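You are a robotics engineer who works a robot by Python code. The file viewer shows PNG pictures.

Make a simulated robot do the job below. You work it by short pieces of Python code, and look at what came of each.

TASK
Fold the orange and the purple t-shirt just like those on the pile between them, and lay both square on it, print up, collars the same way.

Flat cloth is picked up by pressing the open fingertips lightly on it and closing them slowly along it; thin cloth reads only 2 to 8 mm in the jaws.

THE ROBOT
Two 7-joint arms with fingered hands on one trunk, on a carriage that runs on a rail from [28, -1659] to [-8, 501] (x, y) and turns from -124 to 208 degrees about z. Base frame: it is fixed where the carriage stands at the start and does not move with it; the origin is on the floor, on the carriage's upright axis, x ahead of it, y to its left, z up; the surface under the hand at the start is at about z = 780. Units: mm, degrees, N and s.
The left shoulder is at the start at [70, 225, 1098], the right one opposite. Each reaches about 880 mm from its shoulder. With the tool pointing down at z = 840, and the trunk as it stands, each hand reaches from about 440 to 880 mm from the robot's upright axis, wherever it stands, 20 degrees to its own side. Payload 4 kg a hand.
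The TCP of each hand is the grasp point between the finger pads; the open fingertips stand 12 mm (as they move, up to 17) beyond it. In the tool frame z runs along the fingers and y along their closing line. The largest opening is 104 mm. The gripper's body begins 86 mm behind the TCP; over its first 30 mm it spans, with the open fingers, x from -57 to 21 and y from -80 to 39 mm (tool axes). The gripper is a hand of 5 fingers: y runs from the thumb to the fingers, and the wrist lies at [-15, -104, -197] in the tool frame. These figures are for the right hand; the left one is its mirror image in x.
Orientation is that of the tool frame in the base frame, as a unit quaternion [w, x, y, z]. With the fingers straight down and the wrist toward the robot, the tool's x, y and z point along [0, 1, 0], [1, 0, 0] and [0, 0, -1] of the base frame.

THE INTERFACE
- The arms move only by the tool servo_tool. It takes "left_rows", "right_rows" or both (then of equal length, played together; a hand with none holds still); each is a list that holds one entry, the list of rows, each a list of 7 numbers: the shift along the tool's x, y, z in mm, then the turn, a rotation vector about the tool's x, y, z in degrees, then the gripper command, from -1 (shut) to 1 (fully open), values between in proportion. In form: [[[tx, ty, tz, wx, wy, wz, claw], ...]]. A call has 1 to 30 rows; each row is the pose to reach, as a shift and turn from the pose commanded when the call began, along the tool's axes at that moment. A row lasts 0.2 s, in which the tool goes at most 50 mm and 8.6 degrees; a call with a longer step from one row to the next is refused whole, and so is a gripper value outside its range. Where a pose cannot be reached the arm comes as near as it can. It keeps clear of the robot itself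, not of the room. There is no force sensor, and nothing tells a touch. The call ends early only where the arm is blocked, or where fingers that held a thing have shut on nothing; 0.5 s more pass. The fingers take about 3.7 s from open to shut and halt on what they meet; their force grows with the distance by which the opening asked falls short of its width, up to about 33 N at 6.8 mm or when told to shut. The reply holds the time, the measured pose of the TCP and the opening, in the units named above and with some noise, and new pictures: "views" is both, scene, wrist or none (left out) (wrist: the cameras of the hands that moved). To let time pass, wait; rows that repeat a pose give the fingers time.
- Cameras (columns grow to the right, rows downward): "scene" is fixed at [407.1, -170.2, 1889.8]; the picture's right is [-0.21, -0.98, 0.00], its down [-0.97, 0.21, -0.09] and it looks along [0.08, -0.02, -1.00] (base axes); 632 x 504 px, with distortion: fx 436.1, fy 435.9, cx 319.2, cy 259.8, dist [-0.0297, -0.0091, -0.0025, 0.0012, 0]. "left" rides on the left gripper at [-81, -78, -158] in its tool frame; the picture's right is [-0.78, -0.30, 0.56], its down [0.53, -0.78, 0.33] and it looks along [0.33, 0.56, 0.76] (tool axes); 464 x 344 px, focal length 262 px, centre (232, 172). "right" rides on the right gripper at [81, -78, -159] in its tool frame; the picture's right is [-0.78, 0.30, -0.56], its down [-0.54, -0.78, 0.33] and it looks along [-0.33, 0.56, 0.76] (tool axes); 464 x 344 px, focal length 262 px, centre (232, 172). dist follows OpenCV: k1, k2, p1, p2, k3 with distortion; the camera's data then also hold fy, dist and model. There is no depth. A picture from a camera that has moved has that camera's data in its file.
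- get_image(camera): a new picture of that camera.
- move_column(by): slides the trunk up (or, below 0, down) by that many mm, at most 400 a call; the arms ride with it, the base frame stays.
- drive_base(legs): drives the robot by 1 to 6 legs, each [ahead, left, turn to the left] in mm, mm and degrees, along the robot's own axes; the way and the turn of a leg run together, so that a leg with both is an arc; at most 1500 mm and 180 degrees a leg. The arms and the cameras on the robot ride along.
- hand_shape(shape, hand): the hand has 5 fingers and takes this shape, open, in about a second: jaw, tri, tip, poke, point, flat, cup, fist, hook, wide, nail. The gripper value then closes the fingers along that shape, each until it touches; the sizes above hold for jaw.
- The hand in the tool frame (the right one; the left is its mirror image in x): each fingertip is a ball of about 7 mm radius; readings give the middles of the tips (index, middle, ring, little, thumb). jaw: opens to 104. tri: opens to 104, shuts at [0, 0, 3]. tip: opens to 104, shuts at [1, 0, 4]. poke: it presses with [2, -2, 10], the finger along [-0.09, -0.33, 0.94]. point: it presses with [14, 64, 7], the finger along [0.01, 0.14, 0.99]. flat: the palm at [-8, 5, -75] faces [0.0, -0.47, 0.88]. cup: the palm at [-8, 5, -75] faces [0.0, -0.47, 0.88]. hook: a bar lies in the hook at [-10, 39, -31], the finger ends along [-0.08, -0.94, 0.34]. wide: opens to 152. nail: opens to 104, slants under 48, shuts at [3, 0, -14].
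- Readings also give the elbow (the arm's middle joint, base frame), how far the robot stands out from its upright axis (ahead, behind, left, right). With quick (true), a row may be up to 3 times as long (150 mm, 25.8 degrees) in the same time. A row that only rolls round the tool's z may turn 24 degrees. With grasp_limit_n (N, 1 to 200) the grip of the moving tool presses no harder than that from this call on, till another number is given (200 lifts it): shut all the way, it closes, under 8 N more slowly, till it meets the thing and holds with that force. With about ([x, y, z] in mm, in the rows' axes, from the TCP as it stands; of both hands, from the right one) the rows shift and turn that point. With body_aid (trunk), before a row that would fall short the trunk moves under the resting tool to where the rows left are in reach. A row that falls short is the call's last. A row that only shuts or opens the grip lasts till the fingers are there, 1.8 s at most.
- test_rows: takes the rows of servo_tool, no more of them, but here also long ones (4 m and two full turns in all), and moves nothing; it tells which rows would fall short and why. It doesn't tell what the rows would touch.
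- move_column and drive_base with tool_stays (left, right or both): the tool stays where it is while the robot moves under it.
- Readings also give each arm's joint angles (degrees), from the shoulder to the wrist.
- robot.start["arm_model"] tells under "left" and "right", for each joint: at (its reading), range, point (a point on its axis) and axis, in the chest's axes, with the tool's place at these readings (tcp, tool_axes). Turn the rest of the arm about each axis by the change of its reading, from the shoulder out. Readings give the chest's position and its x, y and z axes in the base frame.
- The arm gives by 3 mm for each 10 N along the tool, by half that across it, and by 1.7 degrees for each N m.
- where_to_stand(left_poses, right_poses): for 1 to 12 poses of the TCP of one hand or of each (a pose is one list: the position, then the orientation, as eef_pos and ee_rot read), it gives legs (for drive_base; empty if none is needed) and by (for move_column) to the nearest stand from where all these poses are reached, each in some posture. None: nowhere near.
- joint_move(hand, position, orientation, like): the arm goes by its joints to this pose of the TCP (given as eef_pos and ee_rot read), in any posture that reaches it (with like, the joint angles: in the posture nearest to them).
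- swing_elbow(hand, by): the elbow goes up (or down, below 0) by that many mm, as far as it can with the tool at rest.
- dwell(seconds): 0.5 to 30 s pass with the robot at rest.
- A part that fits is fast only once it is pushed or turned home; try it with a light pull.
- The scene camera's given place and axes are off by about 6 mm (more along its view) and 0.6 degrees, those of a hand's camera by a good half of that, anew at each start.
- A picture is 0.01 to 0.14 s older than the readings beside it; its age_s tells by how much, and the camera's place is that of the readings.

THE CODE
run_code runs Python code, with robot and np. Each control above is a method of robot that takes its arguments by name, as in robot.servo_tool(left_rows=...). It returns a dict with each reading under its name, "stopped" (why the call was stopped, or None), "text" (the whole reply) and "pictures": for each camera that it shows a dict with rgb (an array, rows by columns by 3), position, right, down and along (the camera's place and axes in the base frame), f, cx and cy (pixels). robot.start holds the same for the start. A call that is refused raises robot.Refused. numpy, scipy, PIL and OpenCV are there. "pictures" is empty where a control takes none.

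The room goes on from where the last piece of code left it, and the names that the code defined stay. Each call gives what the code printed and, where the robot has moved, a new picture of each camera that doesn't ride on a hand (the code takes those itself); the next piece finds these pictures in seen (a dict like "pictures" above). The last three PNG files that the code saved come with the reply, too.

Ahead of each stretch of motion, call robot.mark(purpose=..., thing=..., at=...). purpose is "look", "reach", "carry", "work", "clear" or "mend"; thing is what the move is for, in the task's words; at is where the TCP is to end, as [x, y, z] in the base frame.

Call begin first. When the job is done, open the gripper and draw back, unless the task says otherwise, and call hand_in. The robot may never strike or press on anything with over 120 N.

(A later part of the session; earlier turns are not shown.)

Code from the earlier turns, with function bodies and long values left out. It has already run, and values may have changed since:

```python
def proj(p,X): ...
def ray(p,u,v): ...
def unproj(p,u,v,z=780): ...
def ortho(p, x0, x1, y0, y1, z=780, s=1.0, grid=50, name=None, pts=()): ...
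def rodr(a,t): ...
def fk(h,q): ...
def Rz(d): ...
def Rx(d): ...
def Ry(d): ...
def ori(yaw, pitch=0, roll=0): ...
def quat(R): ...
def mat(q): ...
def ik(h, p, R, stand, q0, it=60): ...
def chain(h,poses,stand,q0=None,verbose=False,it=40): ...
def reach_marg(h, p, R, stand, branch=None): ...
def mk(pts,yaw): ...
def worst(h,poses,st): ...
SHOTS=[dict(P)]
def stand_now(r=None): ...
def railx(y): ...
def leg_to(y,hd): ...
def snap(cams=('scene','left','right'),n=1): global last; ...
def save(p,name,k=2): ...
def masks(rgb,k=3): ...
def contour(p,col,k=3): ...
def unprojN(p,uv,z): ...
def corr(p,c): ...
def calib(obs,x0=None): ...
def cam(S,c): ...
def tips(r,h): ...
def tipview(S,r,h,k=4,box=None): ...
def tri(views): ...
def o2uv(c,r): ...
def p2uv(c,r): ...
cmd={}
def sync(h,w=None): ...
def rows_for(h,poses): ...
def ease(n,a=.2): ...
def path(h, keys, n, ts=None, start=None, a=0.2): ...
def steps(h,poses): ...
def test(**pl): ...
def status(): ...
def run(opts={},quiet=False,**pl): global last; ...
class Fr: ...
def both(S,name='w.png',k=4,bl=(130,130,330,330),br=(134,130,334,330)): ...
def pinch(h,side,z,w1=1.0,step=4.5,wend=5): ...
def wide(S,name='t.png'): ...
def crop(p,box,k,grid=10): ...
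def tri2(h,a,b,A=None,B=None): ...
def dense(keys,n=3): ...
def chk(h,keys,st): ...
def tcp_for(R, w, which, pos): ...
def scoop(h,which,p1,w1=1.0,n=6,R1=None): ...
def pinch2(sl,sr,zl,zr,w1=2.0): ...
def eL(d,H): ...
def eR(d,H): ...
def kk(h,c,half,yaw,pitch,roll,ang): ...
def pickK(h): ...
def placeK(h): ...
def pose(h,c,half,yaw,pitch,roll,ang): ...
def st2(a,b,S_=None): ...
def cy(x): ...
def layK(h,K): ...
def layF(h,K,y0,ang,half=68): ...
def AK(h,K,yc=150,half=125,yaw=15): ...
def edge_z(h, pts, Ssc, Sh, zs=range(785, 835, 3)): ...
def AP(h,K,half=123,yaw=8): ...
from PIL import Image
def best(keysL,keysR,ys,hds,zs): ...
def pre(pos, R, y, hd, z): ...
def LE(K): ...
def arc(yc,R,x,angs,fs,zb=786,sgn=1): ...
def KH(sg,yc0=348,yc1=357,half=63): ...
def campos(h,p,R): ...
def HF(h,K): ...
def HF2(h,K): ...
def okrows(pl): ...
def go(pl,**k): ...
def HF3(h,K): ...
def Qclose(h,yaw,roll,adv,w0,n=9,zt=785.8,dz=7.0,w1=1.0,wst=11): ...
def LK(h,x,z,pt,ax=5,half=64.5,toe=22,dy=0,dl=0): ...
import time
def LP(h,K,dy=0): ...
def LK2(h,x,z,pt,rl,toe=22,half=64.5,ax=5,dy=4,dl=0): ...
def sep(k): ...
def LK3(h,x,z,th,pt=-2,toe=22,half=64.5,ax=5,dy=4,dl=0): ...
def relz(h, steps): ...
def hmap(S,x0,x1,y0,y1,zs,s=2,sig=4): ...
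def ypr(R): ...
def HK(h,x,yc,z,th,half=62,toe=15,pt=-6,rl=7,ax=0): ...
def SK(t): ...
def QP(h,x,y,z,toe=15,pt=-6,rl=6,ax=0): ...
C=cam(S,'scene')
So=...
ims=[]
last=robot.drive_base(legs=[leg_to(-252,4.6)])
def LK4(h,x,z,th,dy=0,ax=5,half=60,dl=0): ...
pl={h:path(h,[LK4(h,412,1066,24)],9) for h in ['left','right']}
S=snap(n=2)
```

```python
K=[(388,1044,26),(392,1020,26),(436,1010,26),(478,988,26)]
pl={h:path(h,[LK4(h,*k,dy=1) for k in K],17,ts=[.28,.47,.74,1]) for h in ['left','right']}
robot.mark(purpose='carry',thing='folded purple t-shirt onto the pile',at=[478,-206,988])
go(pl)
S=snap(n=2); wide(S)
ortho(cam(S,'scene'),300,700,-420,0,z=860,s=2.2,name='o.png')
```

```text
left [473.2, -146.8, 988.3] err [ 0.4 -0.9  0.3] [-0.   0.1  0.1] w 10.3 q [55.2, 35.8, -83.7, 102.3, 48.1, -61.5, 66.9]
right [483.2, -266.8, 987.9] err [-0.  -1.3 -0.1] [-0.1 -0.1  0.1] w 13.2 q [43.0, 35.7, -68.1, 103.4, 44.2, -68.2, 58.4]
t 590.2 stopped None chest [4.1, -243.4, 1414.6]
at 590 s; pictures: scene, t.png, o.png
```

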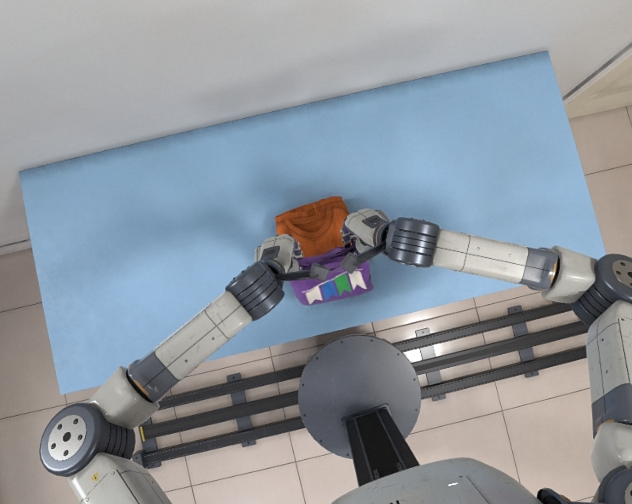

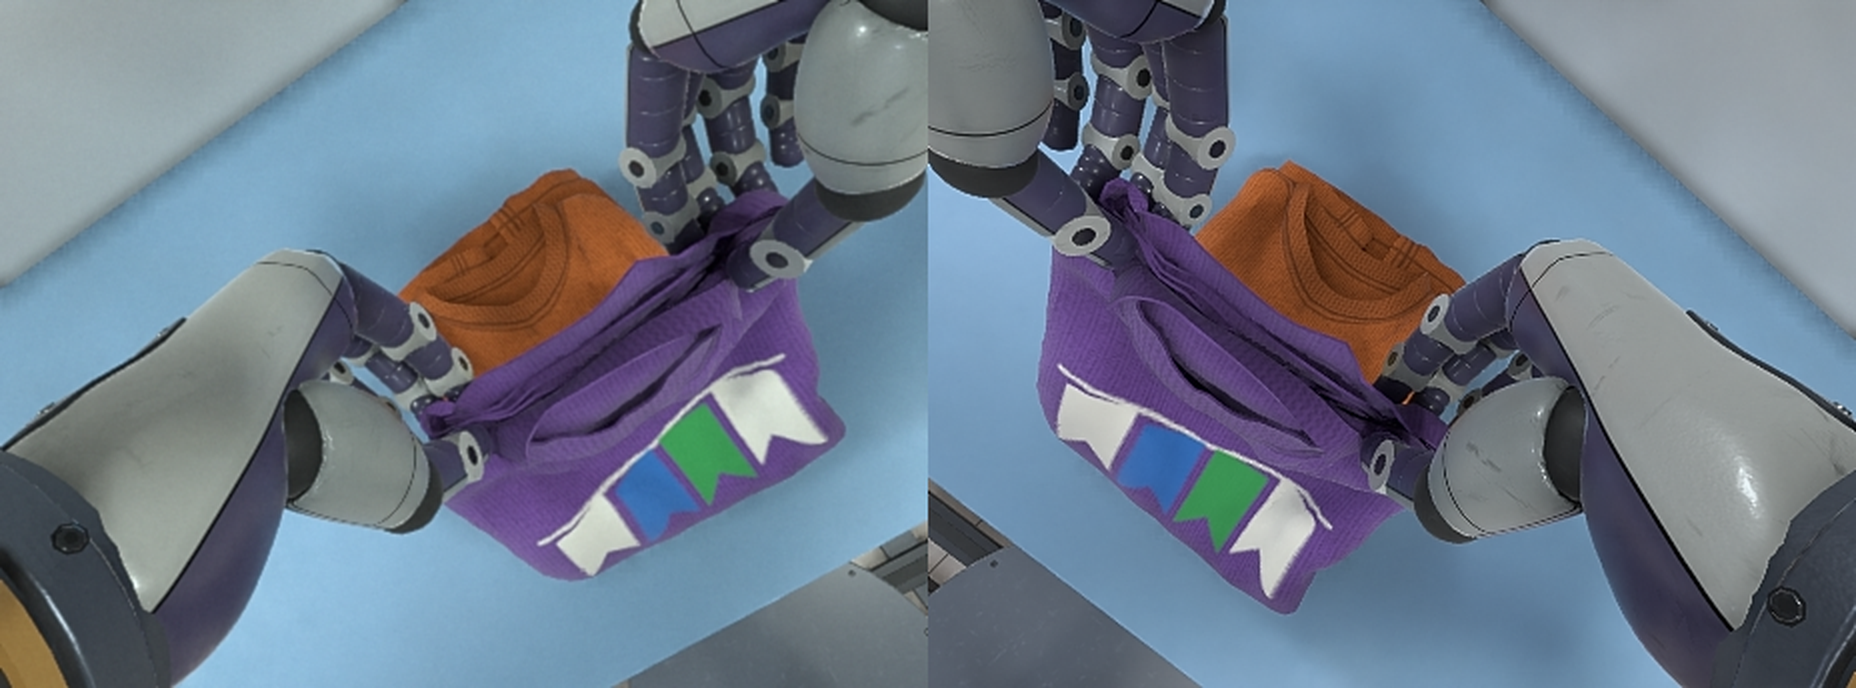

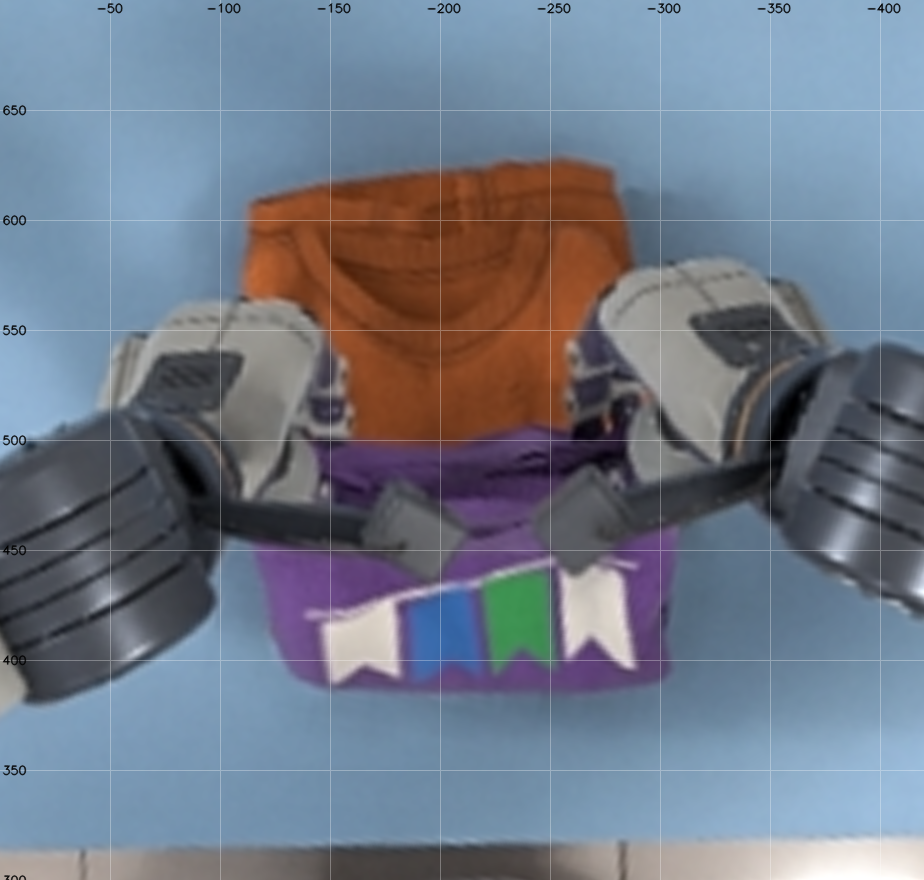

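```python
K=[(518,957,28),(553,918,31),(574,888,34)]
pl={h:path(h,[LK4(h,*k,dy=1) for k in K],13) for h in ['left','right']}
robot.mark(purpose='carry',thing='folded purple t-shirt onto the pile',at=[574,-197,888])
go(pl)
S=snap(n=3); wide(S)
ortho(cam(S,'scene'),300,700,-420,0,z=865,s=2.2,name='o.png')
```

```text
left [569.0, -138.4, 888.1] err [ 0.2 -0.9  0.1] [ 0.3 -0.4  0. ] w 10.1 q [54.4, 17.5, -82.6, 57.0, 68.0, -51.6, 36.9]
right [579.0, -258.5, 888.0] err [-0.2 -1.4  0. ] [0.1 0.3 0.1] w 13.2 q [47.5, 17.9, -67.7, 57.8, 59.6, -57.8, 31.9]
t 593.4 stopped None chest [4.0, -243.5, 1414.3]
at 594 s; pictures: scene, t.png, o.png
```

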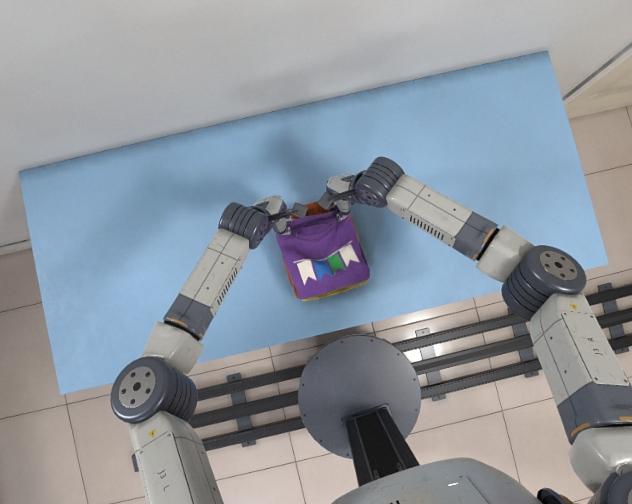

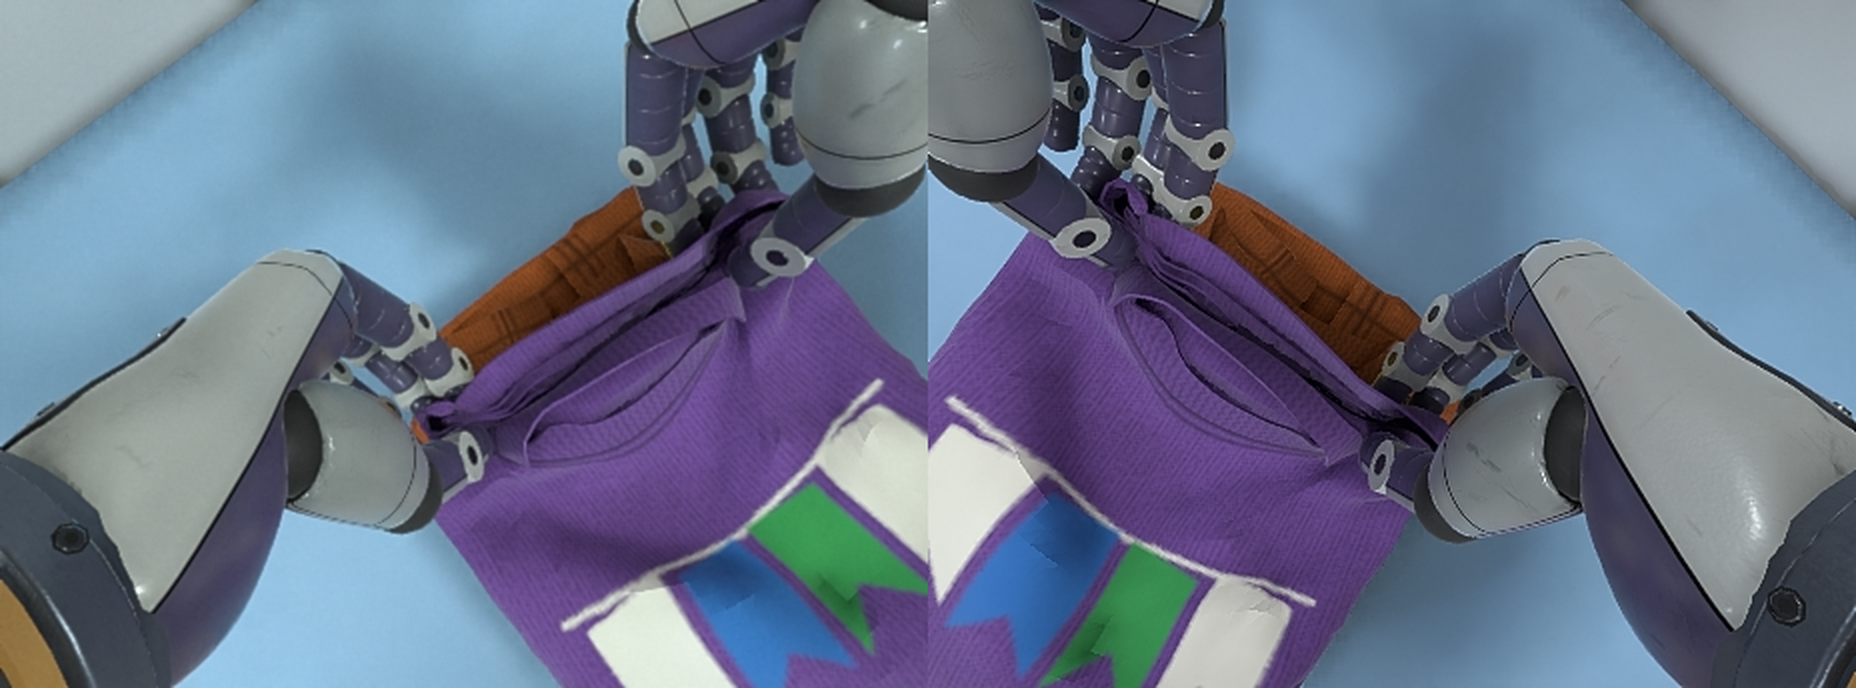

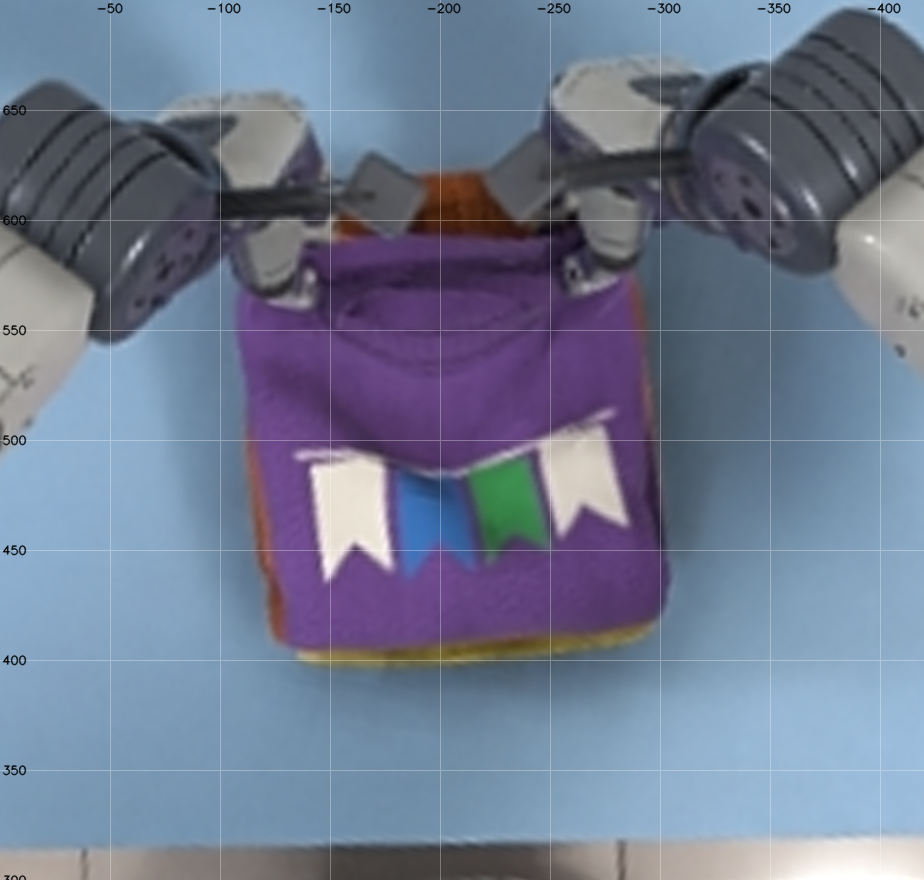

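```python
T0={h:cmd[h][0]+cmd[h][1]@np.array([0,-(last[h+'_width']+14)/2,3.3]) for h in ['left','right']}
def rel2(h,steps):
    s=1 if h=='left' else -1; out=[]
    for f,u,o,ww,th in steps:
        Rr=LK4(h,590,850,th)[1]
        out.append((tcp_for(Rr,ww,'thumb',T0[h]+Rz(5)@np.array([f,s*o,u])),Rr,ww))
    return out
st=[(0,-2,0,18,33),(1,-3,0,23,32),(3,-3,0,28,30),(6,-3,0,33,28),(10,-3,0,38,26),(13,-3,0,40,25)]
pl={h:rel2(h,st) for h in ['left','right']}
print([round(np.linalg.norm(campos('left',*a[:2])-campos('right',*b[:2]))) for a,b in zip(pl['left'],pl['right'])])
robot.mark(purpose='clear',thing='purple t-shirt on the pile',at=[625,-193,985])
go(pl)
print(tips(last,'left').round(0)); print(tips(last,'right').round(0))
S=snap(n=3); wide(S)
ortho(cam(S,'scene'),300,700,-420,0,z=865,s=2.2,name='o.png')
```

```text
[51, 50, 49, 48, 48, 47]
left [596.1, -138.7, 882.6] err [-0.1 -1.  -0.1] [0.3 0.1 0. ] w 38.1 q [53.8, 17.1, -83.2, 56.6, 60.4, -44.3, 39.9]
right [604.9, -254.0, 882.6] err [ 0.  -1.5 -0.7] [0.1 0.1 0.1] w 38.5 q [46.5, 17.9, -68.1, 58.4, 52.5, -49.7, 34.1]
t 595.4 stopped None chest [4.0, -243.5, 1414.3]
[[ 621. -148.  873.]
 [ 621. -131.  869.]
 [ 622. -114.  867.]
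 [ 629.  -97.  875.]
 [ 570. -137.  887.]]
[[ 628. -241.  873.]
 [ 631. -256.  869.]
 [ 635. -273.  868.]
 [ 645. -290.  875.]
 [ 578. -261.  888.]]
at 596 s; pictures: scene, t.png, o.png
```

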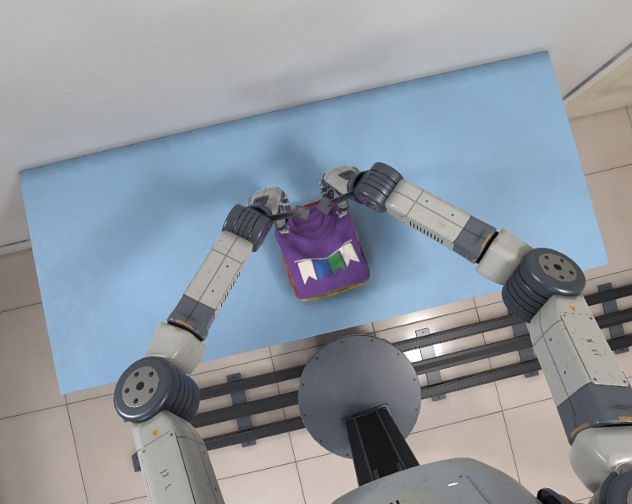

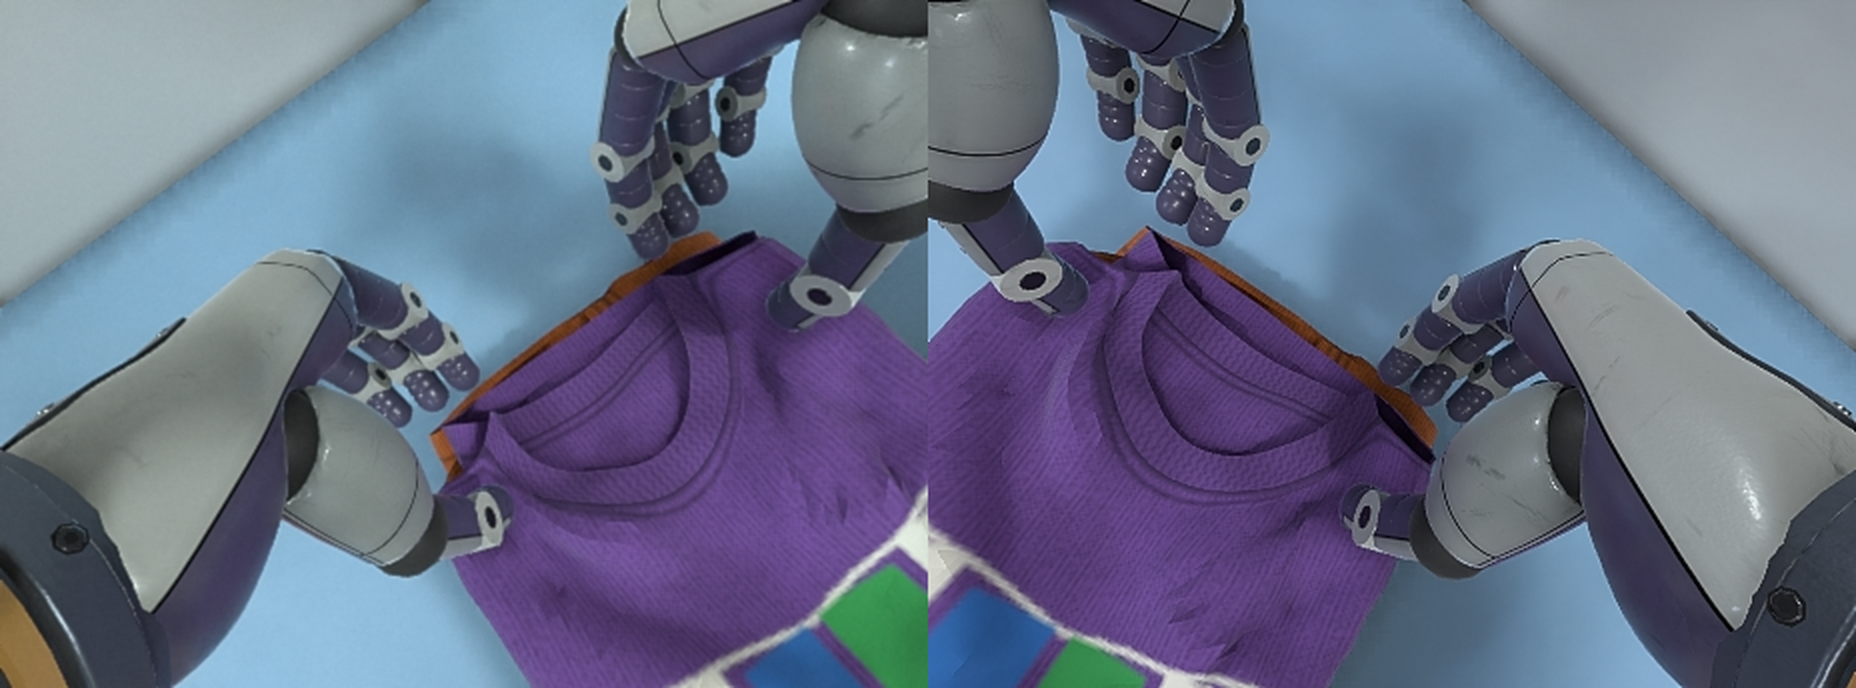

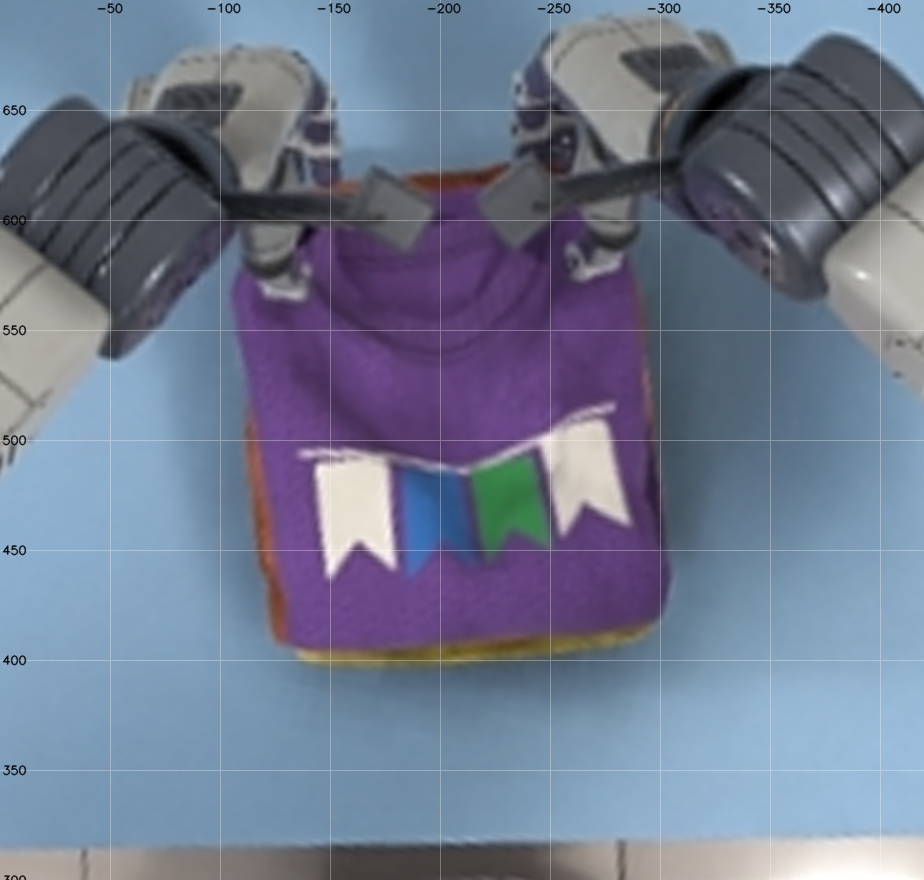

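```python
pl={}
for h,s in [('left',1),('right',-1)]:
    p,R,w=cmd[h]
    pl[h]=path(h,[(p+[4,0,30],LK4(h,0,0,21)[1],44),(LK4(h,560,985,12,half=105)[0],LK4(h,0,0,12)[1],65),(LK4(h,505,1020,8,half=165)[0],LK4(h,0,0,8)[1],85)],14,ts=[.2,.65,1])
print([round(np.linalg.norm(campos('left',*a[:2])-campos('right',*b[:2]))) for a,b in zip(pl['left'],pl['right'])])
robot.mark(purpose='clear',thing='purple t-shirt on the pile',at=[505,-204,1020])
go(pl)
S=snap(n=6); wide(S)
ortho(cam(S,'scene'),350,680,-380,-40,z=865,s=2.8,name='o.png')
```

```text
[47, 47, 47, 49, 60, 78, 100, 124, 147, 171, 199, 229, 251, 262]
left [490.2, -40.8, 1020.6] err [-0.4 -0.8  0.6] [0.2 0.1 0.3] w 85.1 q [51.7, 54.3, -80.9, 113.5, 32.1, -49.6, 67.3]
right [519.1, -370.1, 1020.3] err [-0.3 -1.4  0.3] [-0.1  0.4 -0.2] w 85.8 q [37.7, 54.3, -63.7, 113.7, 34.0, -52.6, 57.2]
t 599.2 stopped None chest [3.9, -243.4, 1414.7]
at 599 s; pictures: scene, t.png, o.png
```

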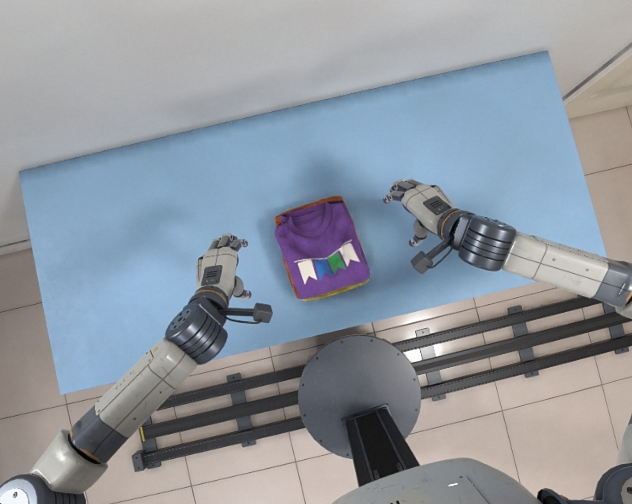

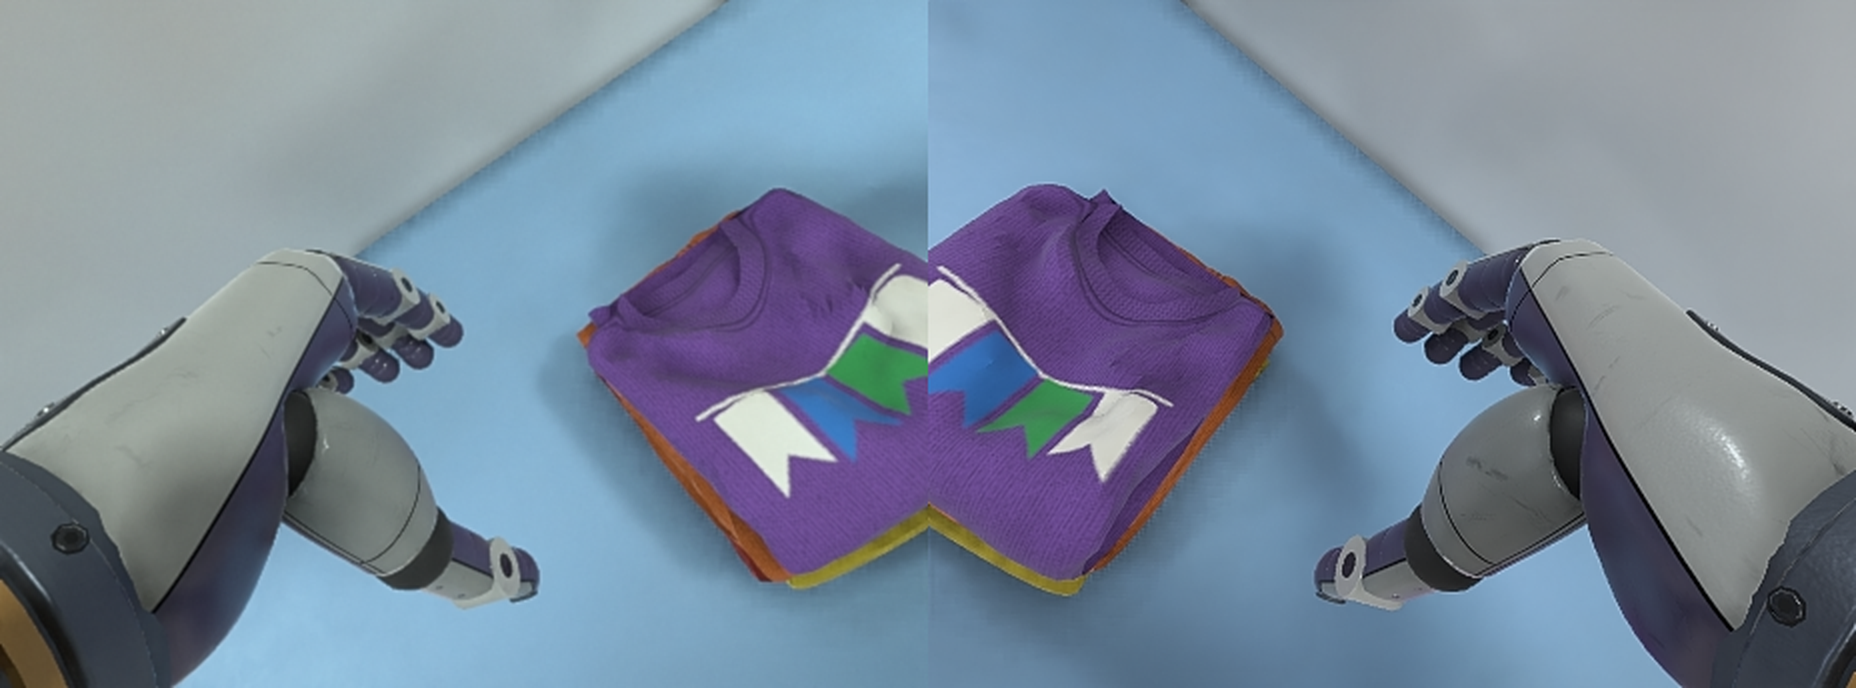

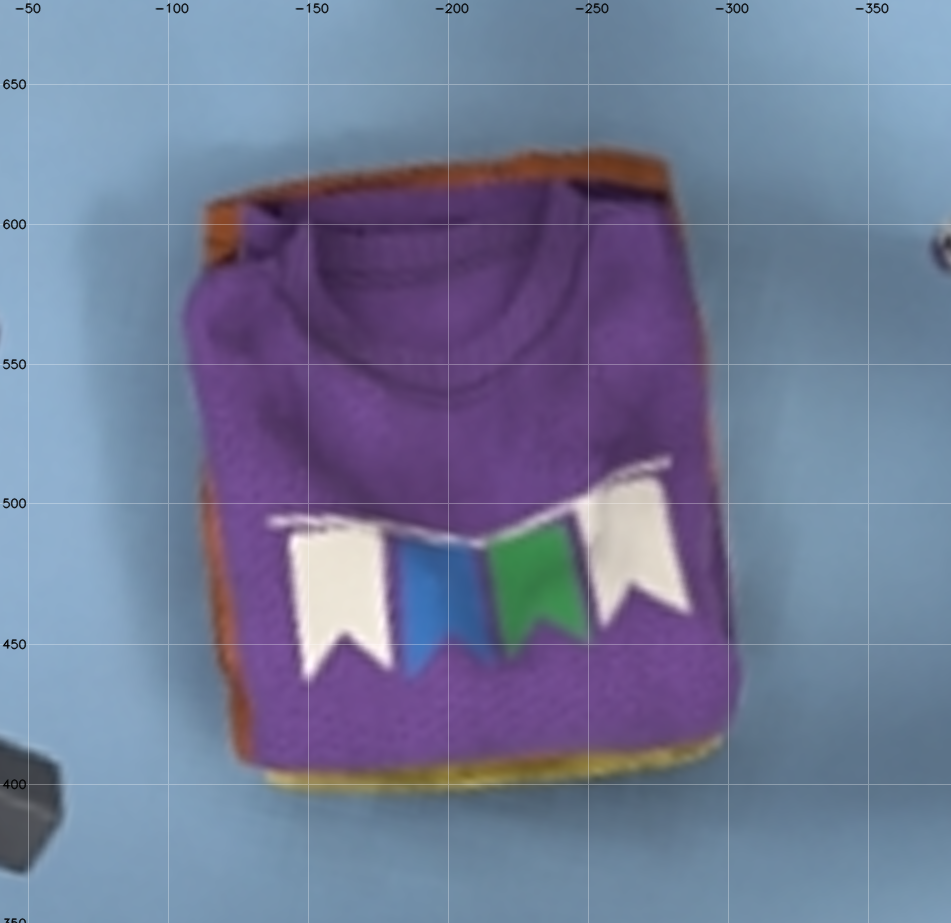

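```python
cl,cr,cs=cam(S,'left'),cam(S,'right'),cam(S,'scene')
def sp(X,Y,z=865): return proj(cs,np.array([X,Y,z],float))[0]
def t3(*obs):
    p=tri(list(obs)); return p.round(0).tolist(),round(max(np.linalg.norm(proj(c,p)[0]-u) for c,u in obs),1)
L=lambda u,v:(cl,(u/2,v/2)); Rr_=lambda u,v:(cr,((u-928)/2,v/2))
for n,o in [('string L',[L(697,419),(cs,sp(493.5,-136))]),('white L tip',[L(787,497),(cs,sp(436,-148.5))]),('string mid',[L(826,375),Rr_(1041,375),(cs,sp(486,-213))]),('string R',[L(899,265),Rr_(1171,405),(cs,sp(515,-279))]),('white R tip',[Rr_(1102,482),(cs,sp(461,-287))]),('green tip',[L(909,415),Rr_(976,433)]),('collar tip R',[L(720,223),Rr_(1243,293)]),('collar tip L',[L(622,296),Rr_(1121,205)]),('hem corner L',[L(590,313),Rr_(1104,191)]),('orange hem L',[L(577,336),(cs,sp(607,-114))]),('orange hem R',[Rr_(1281,322),(cs,sp(622,-278))])]:
    print(n,t3(*o))
S0={'scene':robot.start['pictures']['scene']}
a=ortho(cam(S0,'scene'),370,660,-340,-80,z=818,s=3,name='a.png'); b=ortho(cs,370,660,-340,-80,z=860,s=3,name='b.png')
Image.fromarray(np.hstack([np.array(Image.open('a.png')),np.array(Image.open('b.png'))])).save('t.png')
Image.fromarray(np.hstack([crop(S['left'],(275,80,464,310),4.5),crop(S['right'],(0,80,189,310),4.5)])).save('a.png')
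```

```text
string L ([492.0, -136.0, 883.0], np.float64(0.6))
white L tip ([436.0, -149.0, 883.0], np.float64(1.1))
string mid ([486.0, -212.0, 864.0], np.float64(0.6))
string R ([514.0, -277.0, 878.0], np.float64(0.9))
white R tip ([460.0, -284.0, 891.0], np.float64(0.2))
green tip ([444.0, -221.0, 879.0], np.float64(1.0))
collar tip R ([625.0, -244.0, 836.0], np.float64(0.4))
collar tip L ([602.0, -149.0, 861.0], np.float64(0.7))
hem corner L ([610.0, -125.0, 847.0], np.float64(0.1))
orange hem L ([617.0, -111.0, 815.0], np.float64(0.4))
orange hem R ([628.0, -281.0, 834.0], np.float64(0.5))
at 599 s; pictures: b.png, t.png, a.png
```

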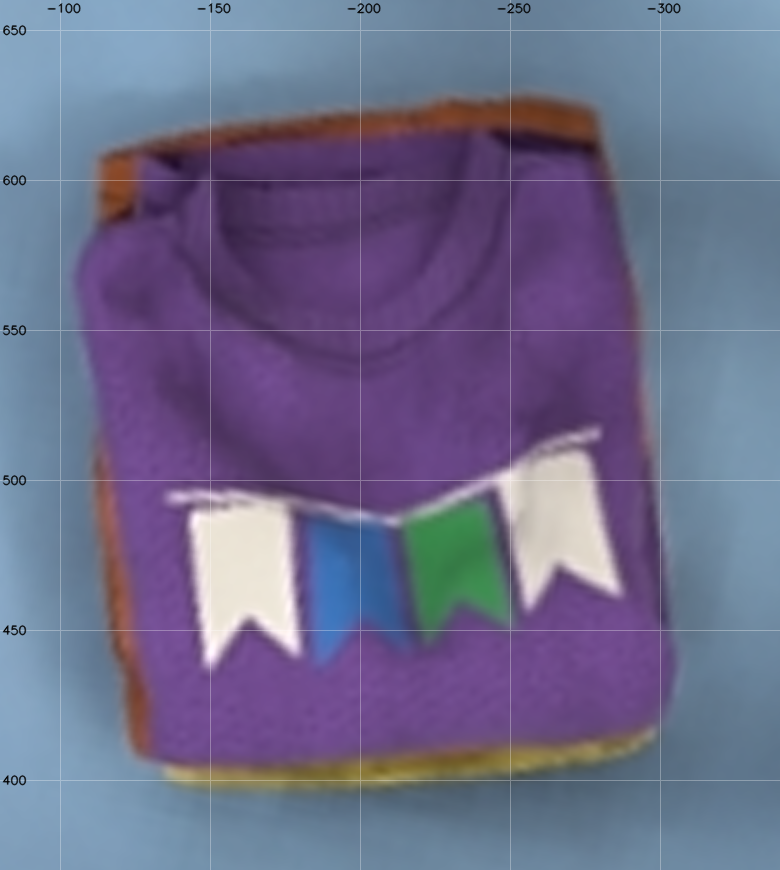

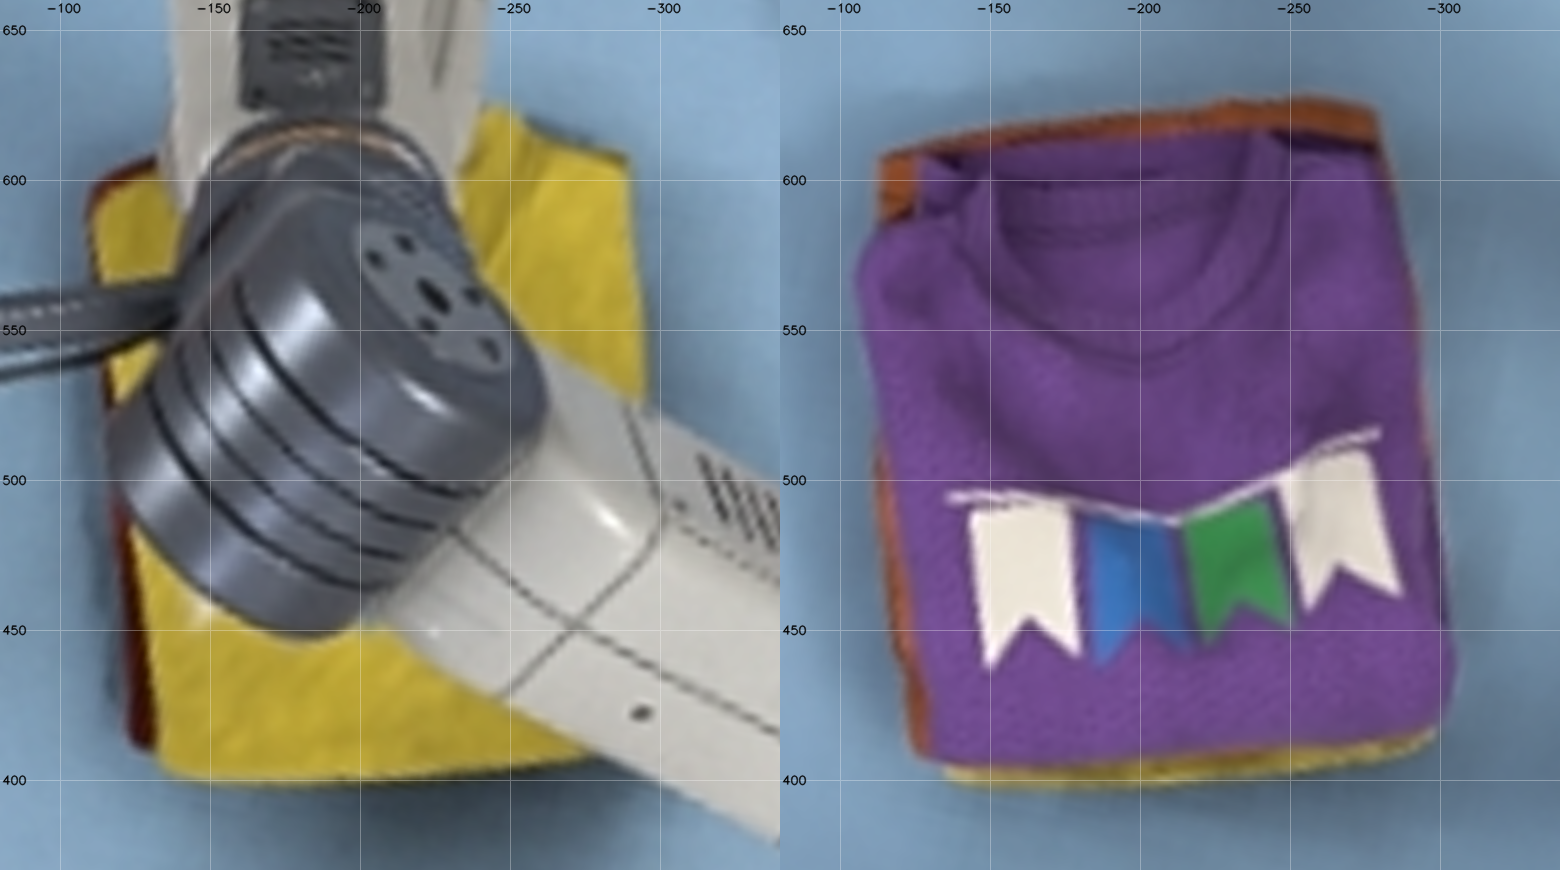

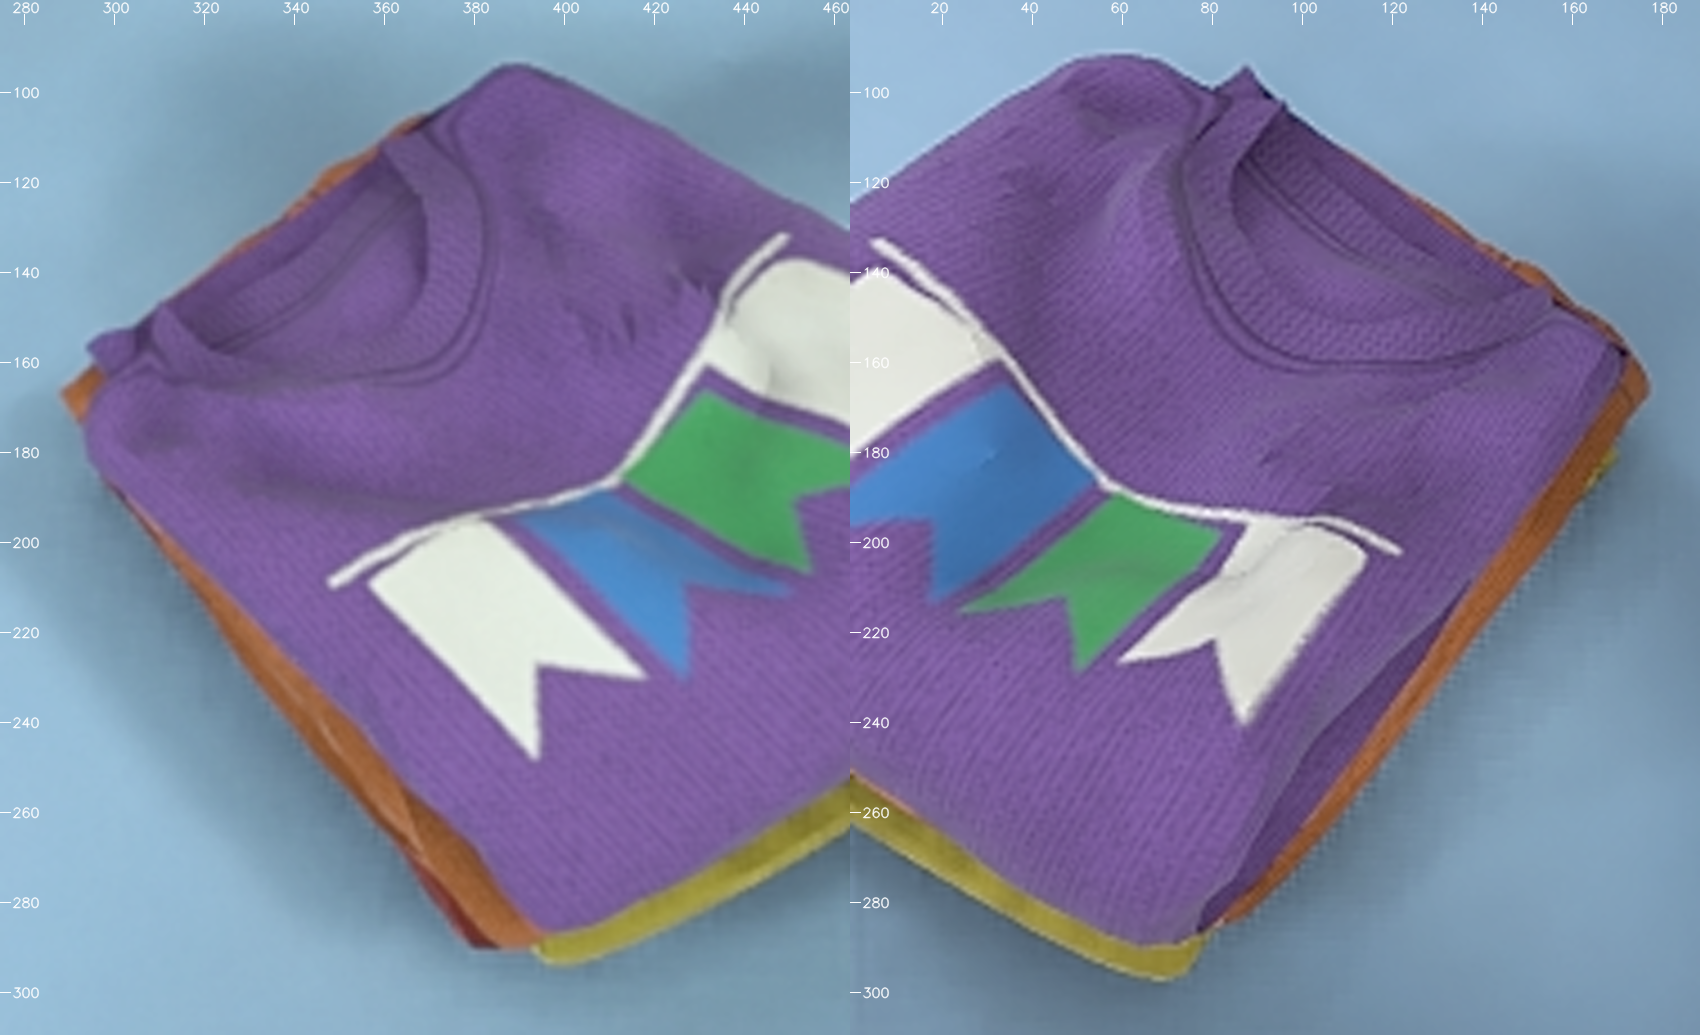

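```python
robot.mark(purpose='clear',thing='the pile of t-shirts',at=[420,-212,1070])
go({h:path(h,[(LK4(h,420,1070,6,half=215)[0],LK4(h,0,0,6)[1],104)],7) for h in ['left','right']})
S=snap(('scene',),n=6)
ortho(cam(S,'scene'),350,680,-380,-40,z=860,s=2.6,name='o.png')
```

```text
left [400.7, 0.8, 1070.7] err [-0.6 -1.6  0.7] [ 0.1 -0.2 -0.2] w 103.0 q [46.9, 73.2, -78.4, 133.6, 27.4, -48.5, 71.4]
right [438.6, -427.0, 1070.3] err [-0.1 -1.   0.3] [-0.1  0.   0.2] w 96.8 q [29.9, 74.3, -59.7, 133.2, 30.8, -48.4, 64.7]
t 601.1 stopped None chest [4.0, -243.4, 1414.7]
at 601 s; pictures: scene, o.png
```

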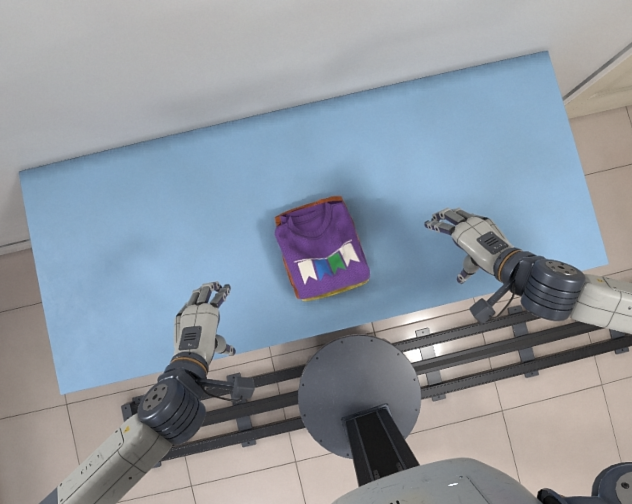

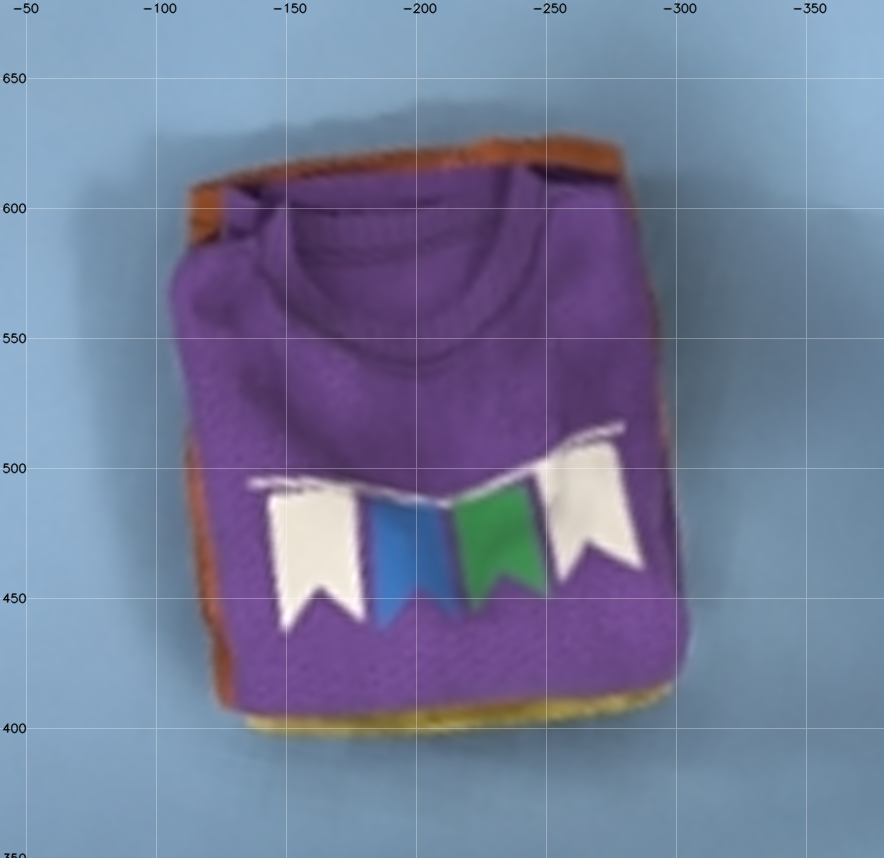

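Request:
hand_in()

```text
Handed in.
```

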